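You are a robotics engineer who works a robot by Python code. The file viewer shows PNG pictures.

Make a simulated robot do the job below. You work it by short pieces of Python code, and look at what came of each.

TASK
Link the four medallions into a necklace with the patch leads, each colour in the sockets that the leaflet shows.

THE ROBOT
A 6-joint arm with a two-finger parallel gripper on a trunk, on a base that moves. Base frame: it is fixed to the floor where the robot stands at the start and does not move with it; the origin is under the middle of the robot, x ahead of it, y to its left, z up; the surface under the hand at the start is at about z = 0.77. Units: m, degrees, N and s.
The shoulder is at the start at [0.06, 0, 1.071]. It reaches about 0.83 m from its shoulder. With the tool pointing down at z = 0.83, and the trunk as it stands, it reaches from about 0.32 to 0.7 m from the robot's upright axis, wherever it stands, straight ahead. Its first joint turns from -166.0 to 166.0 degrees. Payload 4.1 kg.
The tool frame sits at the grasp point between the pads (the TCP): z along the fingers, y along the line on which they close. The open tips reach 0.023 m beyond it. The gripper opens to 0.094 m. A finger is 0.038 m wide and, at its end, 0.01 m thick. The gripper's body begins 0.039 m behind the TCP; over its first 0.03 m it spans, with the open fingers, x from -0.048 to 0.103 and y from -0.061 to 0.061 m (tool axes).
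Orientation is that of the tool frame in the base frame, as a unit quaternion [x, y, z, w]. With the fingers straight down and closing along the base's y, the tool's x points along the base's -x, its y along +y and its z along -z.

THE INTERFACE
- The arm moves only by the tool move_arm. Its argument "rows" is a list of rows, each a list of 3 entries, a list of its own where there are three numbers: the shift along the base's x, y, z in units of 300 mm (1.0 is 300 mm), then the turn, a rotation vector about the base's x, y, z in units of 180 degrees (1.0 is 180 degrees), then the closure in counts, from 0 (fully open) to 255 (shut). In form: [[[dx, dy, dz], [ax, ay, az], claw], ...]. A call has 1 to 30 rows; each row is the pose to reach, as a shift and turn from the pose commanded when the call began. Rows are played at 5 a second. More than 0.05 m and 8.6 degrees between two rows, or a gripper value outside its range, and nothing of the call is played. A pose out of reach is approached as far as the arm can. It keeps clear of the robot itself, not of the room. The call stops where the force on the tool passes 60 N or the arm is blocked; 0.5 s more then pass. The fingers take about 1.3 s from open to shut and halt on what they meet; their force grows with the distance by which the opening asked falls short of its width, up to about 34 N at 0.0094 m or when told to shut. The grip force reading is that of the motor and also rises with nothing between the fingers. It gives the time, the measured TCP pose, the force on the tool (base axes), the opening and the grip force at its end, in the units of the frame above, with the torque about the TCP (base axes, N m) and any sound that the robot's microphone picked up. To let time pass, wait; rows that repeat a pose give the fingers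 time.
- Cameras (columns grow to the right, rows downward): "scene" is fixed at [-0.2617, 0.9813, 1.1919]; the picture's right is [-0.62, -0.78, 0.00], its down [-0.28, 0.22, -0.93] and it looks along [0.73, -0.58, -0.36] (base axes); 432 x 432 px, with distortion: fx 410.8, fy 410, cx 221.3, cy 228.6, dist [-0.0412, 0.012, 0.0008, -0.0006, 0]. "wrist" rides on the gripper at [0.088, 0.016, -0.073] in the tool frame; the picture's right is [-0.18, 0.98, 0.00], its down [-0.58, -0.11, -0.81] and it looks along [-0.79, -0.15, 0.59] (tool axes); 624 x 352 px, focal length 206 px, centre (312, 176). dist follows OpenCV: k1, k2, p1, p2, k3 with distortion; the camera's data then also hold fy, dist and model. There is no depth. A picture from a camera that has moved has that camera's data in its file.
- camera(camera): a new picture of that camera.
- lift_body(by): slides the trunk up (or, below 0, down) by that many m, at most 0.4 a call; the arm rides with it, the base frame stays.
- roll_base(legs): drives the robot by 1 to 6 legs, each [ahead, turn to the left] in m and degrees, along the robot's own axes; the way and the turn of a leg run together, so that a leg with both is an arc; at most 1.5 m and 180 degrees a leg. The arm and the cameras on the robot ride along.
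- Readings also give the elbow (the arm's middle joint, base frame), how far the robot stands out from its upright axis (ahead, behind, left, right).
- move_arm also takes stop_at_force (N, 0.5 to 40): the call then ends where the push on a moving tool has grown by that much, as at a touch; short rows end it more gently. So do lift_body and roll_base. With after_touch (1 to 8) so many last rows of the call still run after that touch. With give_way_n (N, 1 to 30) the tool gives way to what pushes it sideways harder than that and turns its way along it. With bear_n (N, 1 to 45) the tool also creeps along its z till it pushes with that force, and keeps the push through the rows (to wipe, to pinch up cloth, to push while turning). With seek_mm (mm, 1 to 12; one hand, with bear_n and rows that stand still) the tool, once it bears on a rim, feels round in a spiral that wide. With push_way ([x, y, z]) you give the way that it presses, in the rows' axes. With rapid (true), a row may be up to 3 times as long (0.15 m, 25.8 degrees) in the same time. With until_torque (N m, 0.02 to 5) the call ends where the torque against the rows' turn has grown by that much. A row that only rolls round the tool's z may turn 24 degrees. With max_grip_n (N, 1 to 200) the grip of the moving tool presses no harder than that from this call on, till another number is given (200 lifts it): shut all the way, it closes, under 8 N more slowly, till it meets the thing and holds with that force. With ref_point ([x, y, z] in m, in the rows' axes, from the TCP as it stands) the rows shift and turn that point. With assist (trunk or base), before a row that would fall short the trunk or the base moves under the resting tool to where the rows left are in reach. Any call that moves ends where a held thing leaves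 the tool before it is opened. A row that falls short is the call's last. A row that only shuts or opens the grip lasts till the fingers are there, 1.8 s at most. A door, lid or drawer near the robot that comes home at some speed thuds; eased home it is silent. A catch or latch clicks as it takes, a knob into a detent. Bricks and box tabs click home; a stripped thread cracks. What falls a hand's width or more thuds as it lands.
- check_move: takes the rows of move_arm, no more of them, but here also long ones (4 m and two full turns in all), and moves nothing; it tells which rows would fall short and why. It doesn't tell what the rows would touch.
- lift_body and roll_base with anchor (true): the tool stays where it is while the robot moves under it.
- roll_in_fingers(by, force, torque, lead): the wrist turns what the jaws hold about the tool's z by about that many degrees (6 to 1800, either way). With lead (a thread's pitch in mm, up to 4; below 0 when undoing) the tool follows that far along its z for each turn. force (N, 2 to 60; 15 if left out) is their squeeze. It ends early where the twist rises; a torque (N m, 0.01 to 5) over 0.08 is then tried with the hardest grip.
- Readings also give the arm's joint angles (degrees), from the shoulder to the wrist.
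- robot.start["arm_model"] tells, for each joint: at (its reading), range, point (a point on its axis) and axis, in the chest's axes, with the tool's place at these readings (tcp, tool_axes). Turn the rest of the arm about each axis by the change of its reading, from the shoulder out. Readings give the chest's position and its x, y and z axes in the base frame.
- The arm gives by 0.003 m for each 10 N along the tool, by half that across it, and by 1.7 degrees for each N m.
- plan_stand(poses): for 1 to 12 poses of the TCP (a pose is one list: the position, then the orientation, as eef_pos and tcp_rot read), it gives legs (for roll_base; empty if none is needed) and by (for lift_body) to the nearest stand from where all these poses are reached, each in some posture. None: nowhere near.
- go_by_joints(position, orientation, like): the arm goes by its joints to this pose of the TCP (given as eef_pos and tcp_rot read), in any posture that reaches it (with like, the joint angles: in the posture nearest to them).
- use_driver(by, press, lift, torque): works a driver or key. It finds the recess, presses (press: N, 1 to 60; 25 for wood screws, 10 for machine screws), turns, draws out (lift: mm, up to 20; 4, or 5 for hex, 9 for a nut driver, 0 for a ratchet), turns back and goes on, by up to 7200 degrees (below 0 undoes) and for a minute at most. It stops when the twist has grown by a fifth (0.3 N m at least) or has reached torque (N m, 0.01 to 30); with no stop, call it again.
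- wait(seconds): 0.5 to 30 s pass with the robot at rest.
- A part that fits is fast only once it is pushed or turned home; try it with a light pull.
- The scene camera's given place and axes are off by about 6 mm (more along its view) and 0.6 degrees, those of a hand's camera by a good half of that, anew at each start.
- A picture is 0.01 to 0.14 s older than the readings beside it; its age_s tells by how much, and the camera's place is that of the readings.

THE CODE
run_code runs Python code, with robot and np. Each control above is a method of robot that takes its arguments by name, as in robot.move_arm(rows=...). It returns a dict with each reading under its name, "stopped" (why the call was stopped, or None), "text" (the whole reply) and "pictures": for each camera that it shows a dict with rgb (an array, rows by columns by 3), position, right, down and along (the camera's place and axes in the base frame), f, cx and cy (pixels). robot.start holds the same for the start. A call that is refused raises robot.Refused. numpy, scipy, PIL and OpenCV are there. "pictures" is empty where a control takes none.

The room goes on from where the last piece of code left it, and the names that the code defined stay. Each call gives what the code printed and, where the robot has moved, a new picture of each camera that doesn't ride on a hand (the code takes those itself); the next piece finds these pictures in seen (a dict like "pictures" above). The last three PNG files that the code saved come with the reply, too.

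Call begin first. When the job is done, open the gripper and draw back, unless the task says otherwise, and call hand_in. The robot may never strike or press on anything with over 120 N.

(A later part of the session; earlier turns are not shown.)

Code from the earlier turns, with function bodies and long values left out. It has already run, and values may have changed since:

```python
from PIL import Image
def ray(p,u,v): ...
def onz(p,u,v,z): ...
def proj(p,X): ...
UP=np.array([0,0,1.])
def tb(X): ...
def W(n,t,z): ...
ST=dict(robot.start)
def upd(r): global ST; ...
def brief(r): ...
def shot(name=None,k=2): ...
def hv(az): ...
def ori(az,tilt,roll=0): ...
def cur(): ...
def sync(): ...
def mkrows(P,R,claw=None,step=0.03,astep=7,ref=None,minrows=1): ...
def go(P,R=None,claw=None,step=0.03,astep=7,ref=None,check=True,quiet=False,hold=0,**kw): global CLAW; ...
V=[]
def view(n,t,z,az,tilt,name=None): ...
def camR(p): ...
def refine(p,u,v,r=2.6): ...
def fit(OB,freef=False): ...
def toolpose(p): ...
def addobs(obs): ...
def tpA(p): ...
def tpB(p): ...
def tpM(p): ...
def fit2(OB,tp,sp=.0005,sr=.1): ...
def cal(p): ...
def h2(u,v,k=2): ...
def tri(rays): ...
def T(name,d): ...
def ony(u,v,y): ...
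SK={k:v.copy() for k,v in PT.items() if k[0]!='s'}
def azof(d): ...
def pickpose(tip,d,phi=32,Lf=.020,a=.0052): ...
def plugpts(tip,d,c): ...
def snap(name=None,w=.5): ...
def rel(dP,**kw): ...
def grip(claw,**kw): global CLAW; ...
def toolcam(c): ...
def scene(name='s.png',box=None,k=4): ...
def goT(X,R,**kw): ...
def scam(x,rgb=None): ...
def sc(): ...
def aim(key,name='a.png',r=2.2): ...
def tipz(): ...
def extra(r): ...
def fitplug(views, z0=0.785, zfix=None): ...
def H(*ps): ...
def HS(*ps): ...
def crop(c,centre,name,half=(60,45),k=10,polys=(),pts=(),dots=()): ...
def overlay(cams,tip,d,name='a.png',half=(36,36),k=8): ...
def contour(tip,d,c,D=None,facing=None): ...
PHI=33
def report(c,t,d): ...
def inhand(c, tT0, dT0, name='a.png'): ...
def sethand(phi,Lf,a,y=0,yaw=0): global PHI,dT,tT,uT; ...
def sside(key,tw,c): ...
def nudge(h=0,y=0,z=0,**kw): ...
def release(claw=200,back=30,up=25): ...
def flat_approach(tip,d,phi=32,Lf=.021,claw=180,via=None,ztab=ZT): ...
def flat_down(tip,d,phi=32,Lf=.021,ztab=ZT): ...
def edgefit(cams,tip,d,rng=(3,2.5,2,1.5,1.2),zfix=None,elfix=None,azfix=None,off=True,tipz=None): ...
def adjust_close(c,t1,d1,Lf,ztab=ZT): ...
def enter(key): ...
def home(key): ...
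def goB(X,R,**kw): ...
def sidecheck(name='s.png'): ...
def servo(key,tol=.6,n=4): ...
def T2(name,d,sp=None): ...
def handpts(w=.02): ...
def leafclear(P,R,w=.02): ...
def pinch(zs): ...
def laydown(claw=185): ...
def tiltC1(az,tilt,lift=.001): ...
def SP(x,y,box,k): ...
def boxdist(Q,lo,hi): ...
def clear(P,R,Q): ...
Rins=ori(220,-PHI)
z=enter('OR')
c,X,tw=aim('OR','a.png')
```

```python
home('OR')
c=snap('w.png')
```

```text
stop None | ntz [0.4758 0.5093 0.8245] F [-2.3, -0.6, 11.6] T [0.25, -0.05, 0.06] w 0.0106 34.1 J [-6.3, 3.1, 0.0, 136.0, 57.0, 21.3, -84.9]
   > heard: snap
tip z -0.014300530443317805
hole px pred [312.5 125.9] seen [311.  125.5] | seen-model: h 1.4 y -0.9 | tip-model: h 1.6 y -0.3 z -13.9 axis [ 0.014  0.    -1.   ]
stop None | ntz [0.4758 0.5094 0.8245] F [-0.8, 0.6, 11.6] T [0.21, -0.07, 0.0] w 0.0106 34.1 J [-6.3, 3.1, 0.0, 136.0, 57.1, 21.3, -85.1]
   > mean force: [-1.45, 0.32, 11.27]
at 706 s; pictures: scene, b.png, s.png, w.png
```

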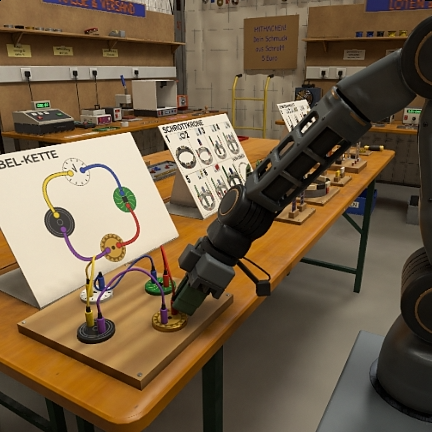

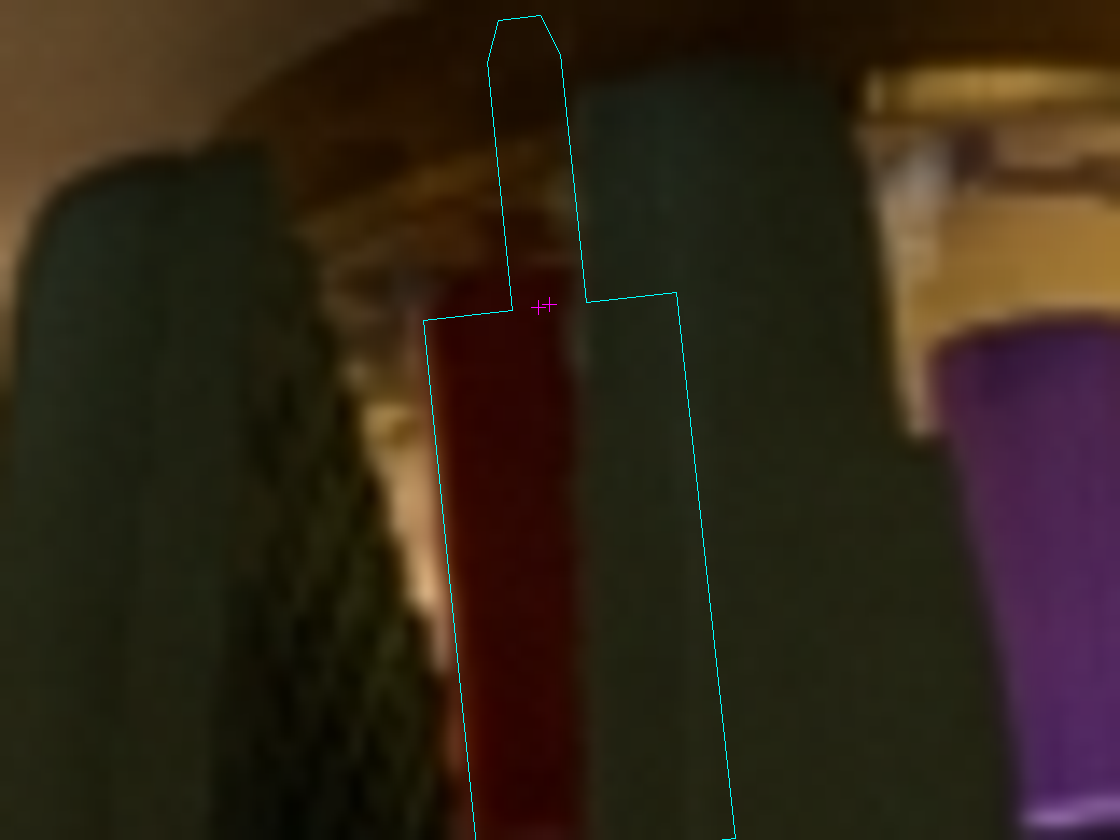

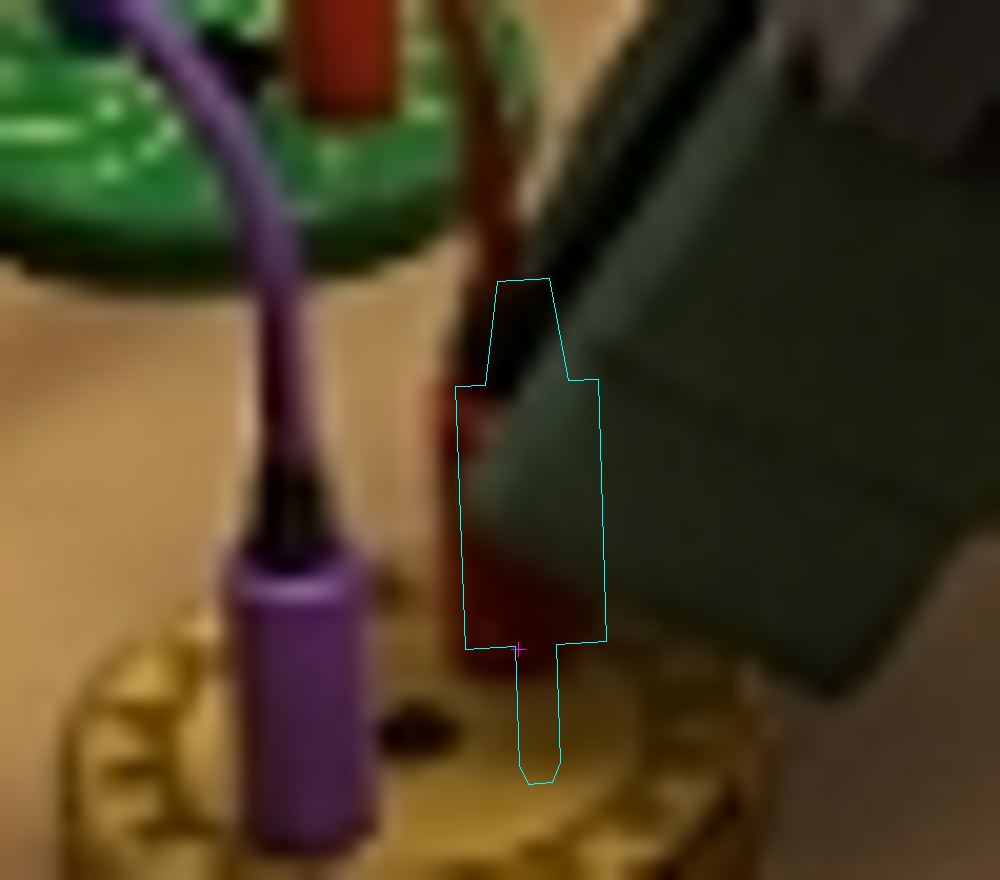

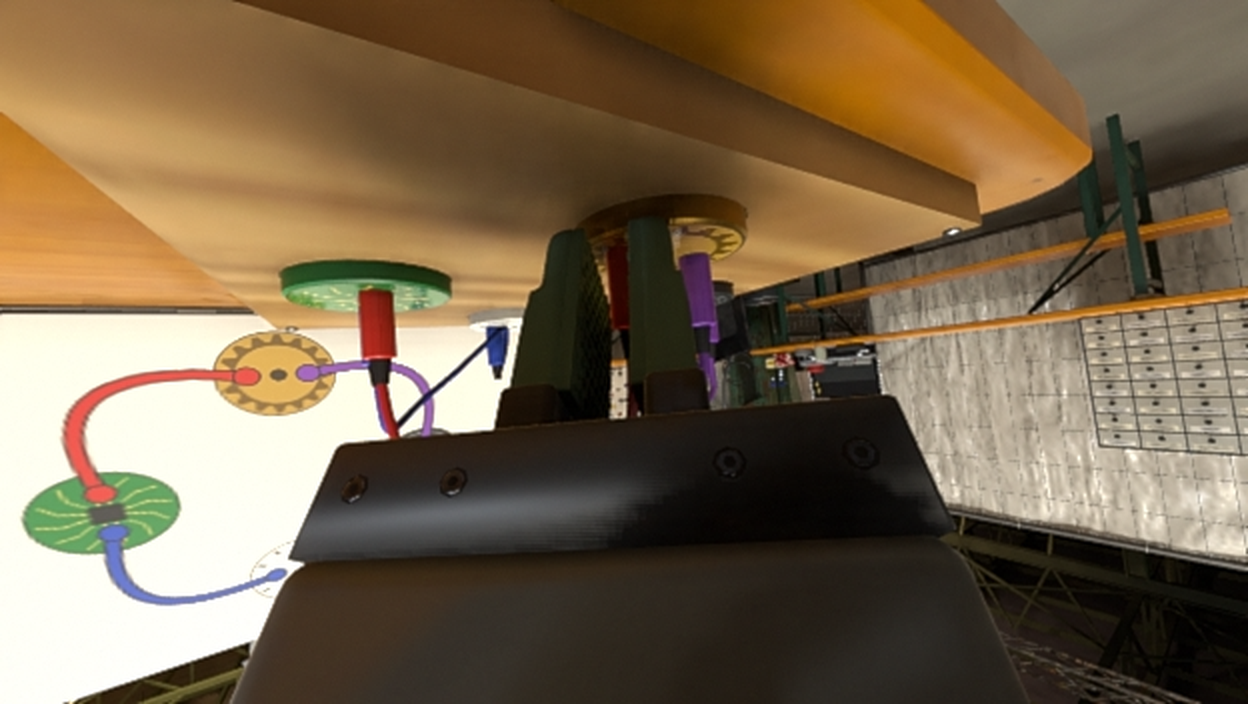

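```python
release(claw=205,back=35,up=30)
go(W(0.44,0.46,0.93),ori(220,-20),step=.015,astep=4,quiet=True)
view(0.50,0.47,1.00,200,10,'w.png')
scene('s.png',(50,230,220,360),6)
```

```text
[1.01, 1.8, 4.29] -0.014370775584624962
stop None | ntz [0.4756 0.5094 0.8246] F [-0.9, 0.4, 0.4] T [-0.03, -0.03, -0.01] w 0.0187 0.1 J [-6.4, 3.0, 0.0, 136.0, 56.1, 21.3, -83.9]
stop None | ntz [0.4683 0.5033 0.8323] F [0.5, -0.3, 0.4] T [0.0, 0.0, -0.03] w 0.0187 0.1 J [-5.4, 0.7, 0.0, 136.9, 52.5, 22.7, -81.0]
stop None | ntz [0.4484 0.4863 0.8547] F [0.2, -0.2, -0.1] T [-0.02, 0.0, -0.03] w 0.0187 0.1 J [-2.3, -6.1, 0.0, 139.5, 46.4, 27.1, -76.7]
150 [-8.8, 10.4, 0.0, 88.8, -2.0, 90.7, -11.1]
at 716 s; pictures: scene, w.png, s.png
```

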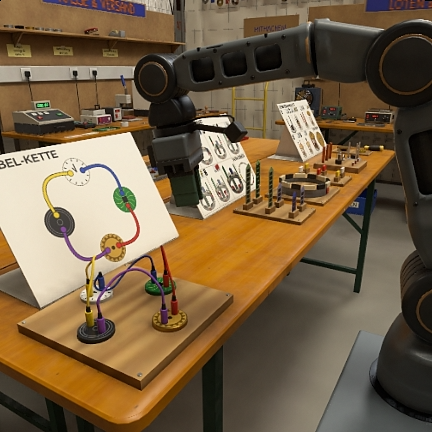

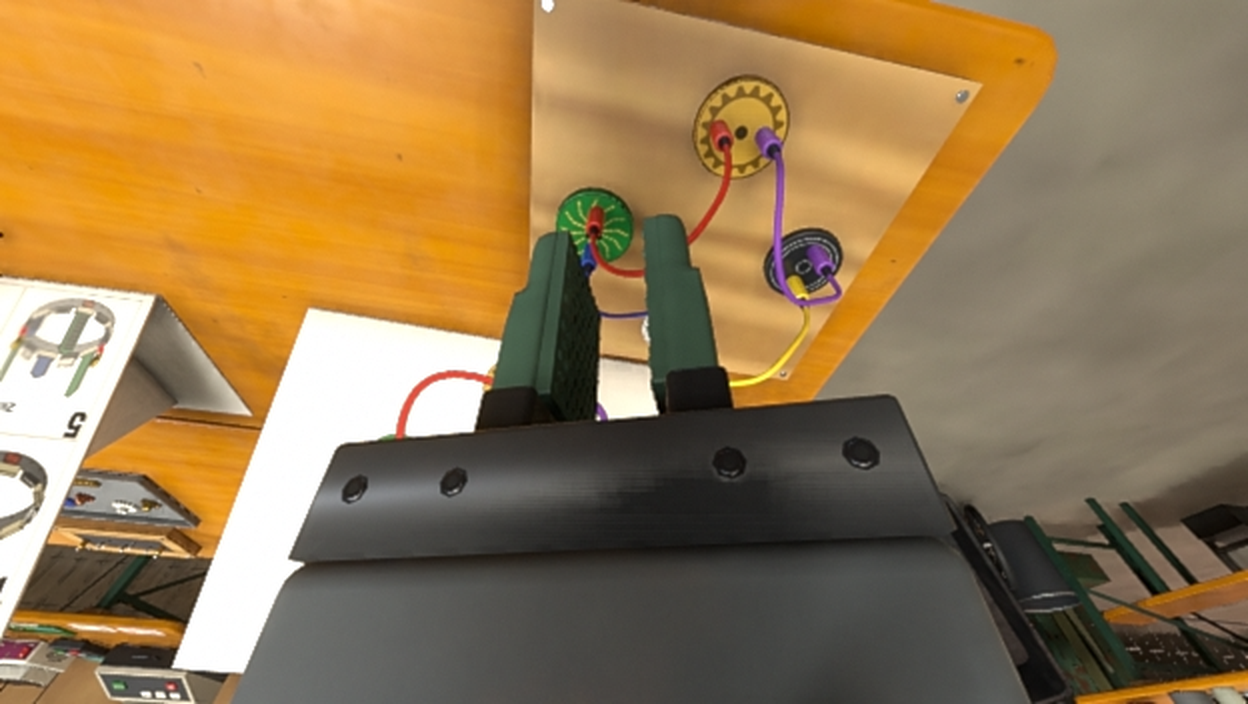

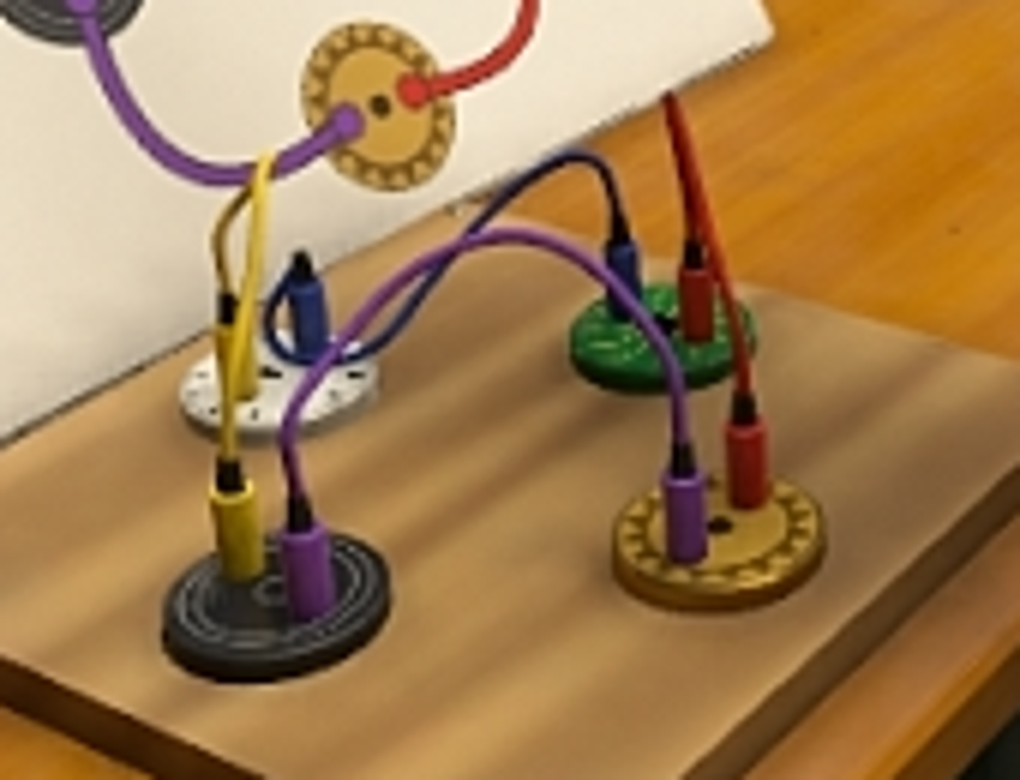

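```python
grip(0)
def up(name,box=None,k=3):
    im=Image.fromarray(V[-1]['rgb']).rotate(180)
    if box: im=im.crop(box)
    im.resize((im.width*k,im.height*k),Image.LANCZOS).save(name)
print(leafclear(W(0.60,0.54,1.0),ori(180,12),.094))
view(0.60,0.54,1.0,180,12);up('a.png',(170,140,460,352),4)
view(0.58,0.40,1.0,180,-30);up('b.png',None,2)
view(0.50,0.40,0.90,235,-30);up('w.png',(120,120,520,352),3)
```

```text
stop None | ntz [0.4985 0.4696 1.002 ] F [0.1, -0.1, 0.1] T [0.03, 0.03, -0.01] w 0.0941 0.1 J [-8.8, 10.4, 0.0, 88.8, -2.0, 90.6, -11.1]
(np.float64(178.0), np.float64(182.2))
151 [-13.6, 35.7, 0.0, 52.7, 2.8, 103.3, 13.8]
152 [2.1, 3.4, 0.0, 101.2, 1.5, 45.4, -2.7]
153 [14.5, 3.4, 0.0, 119.4, 36.6, 52.0, -91.1]
at 724 s; pictures: scene, a.png, b.png, w.png
```

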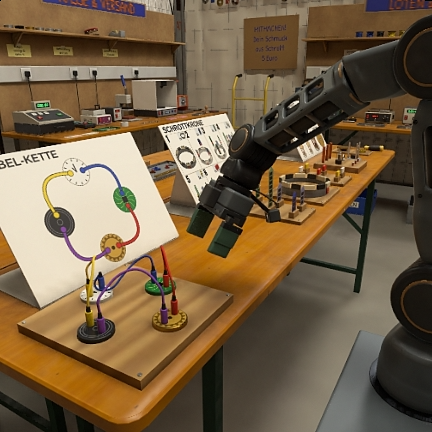

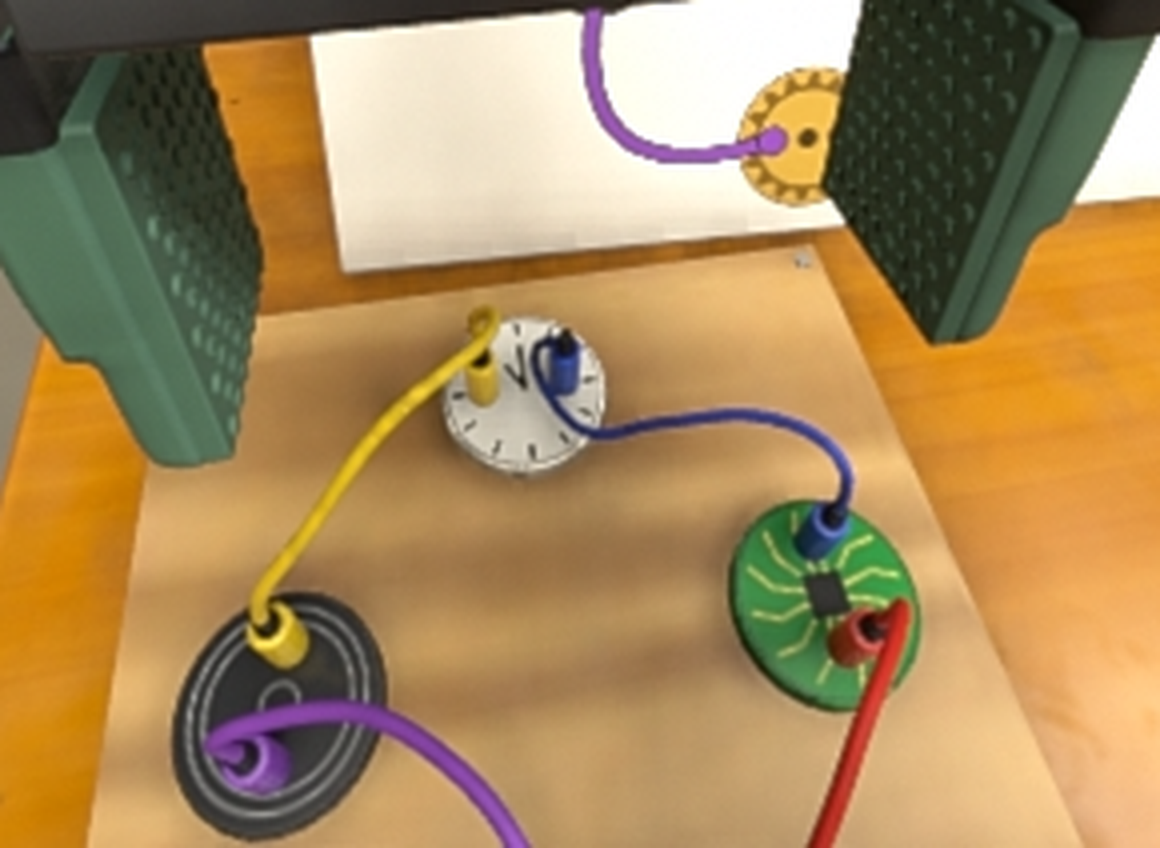

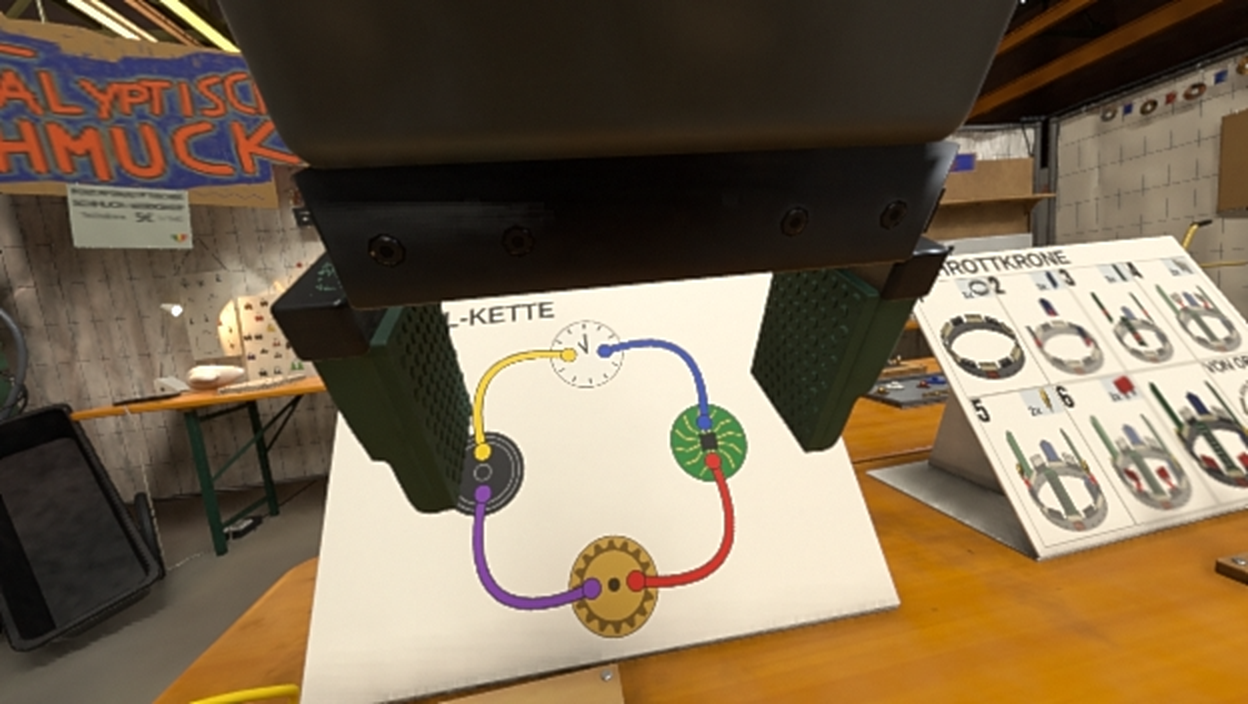

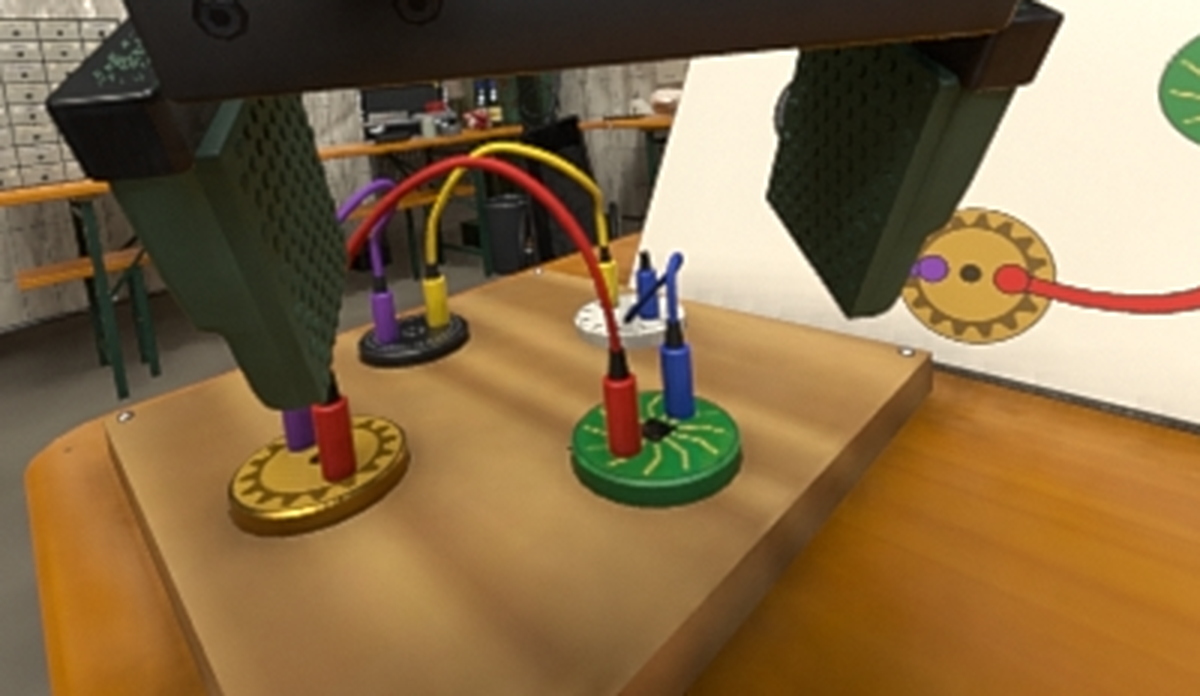

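```python
go(W(0.48,0.32,1.0),ori(200,-5),astep=5,quiet=True)
go(W(0.46,0.28,1.06),ori(190,0),astep=5)
upd(robot.wait(seconds=5));extra(ST)
scene('s.png',(10,210,250,400),4)
```

```text
stop None | ntz [0.4596 0.2807 1.0612] F [-0.3, -0.7, -0.8] T [-0.01, -0.02, 0.01] w 0.0941 0.1 J [20.6, 1.6, 0.0, 89.0, 0.2, 89.5, -30.7]
   > mean force: [0.09, 0.01, -0.07]
at 732 s; pictures: scene, s.png
```

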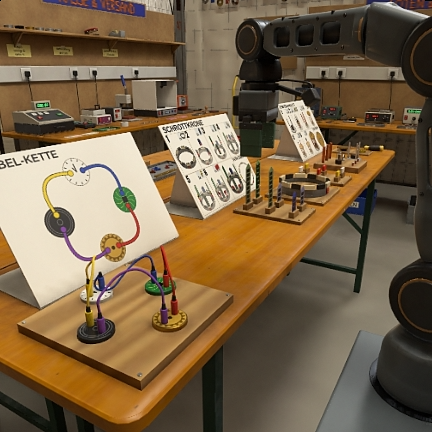

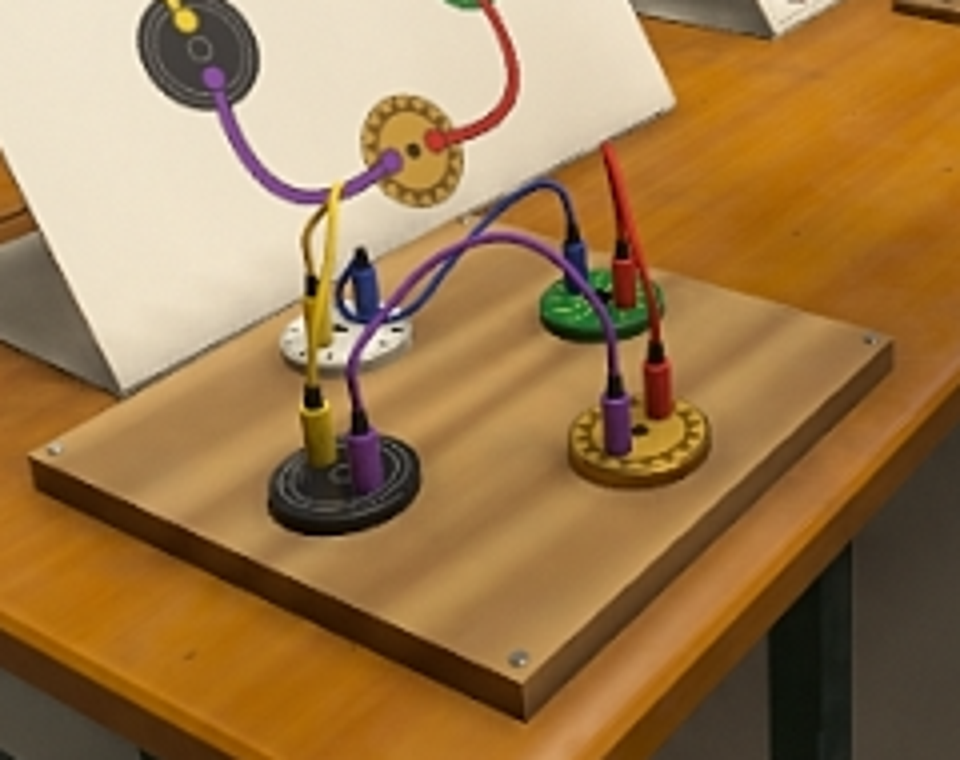

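Request:
hand_in()

```text
Handed in.
```

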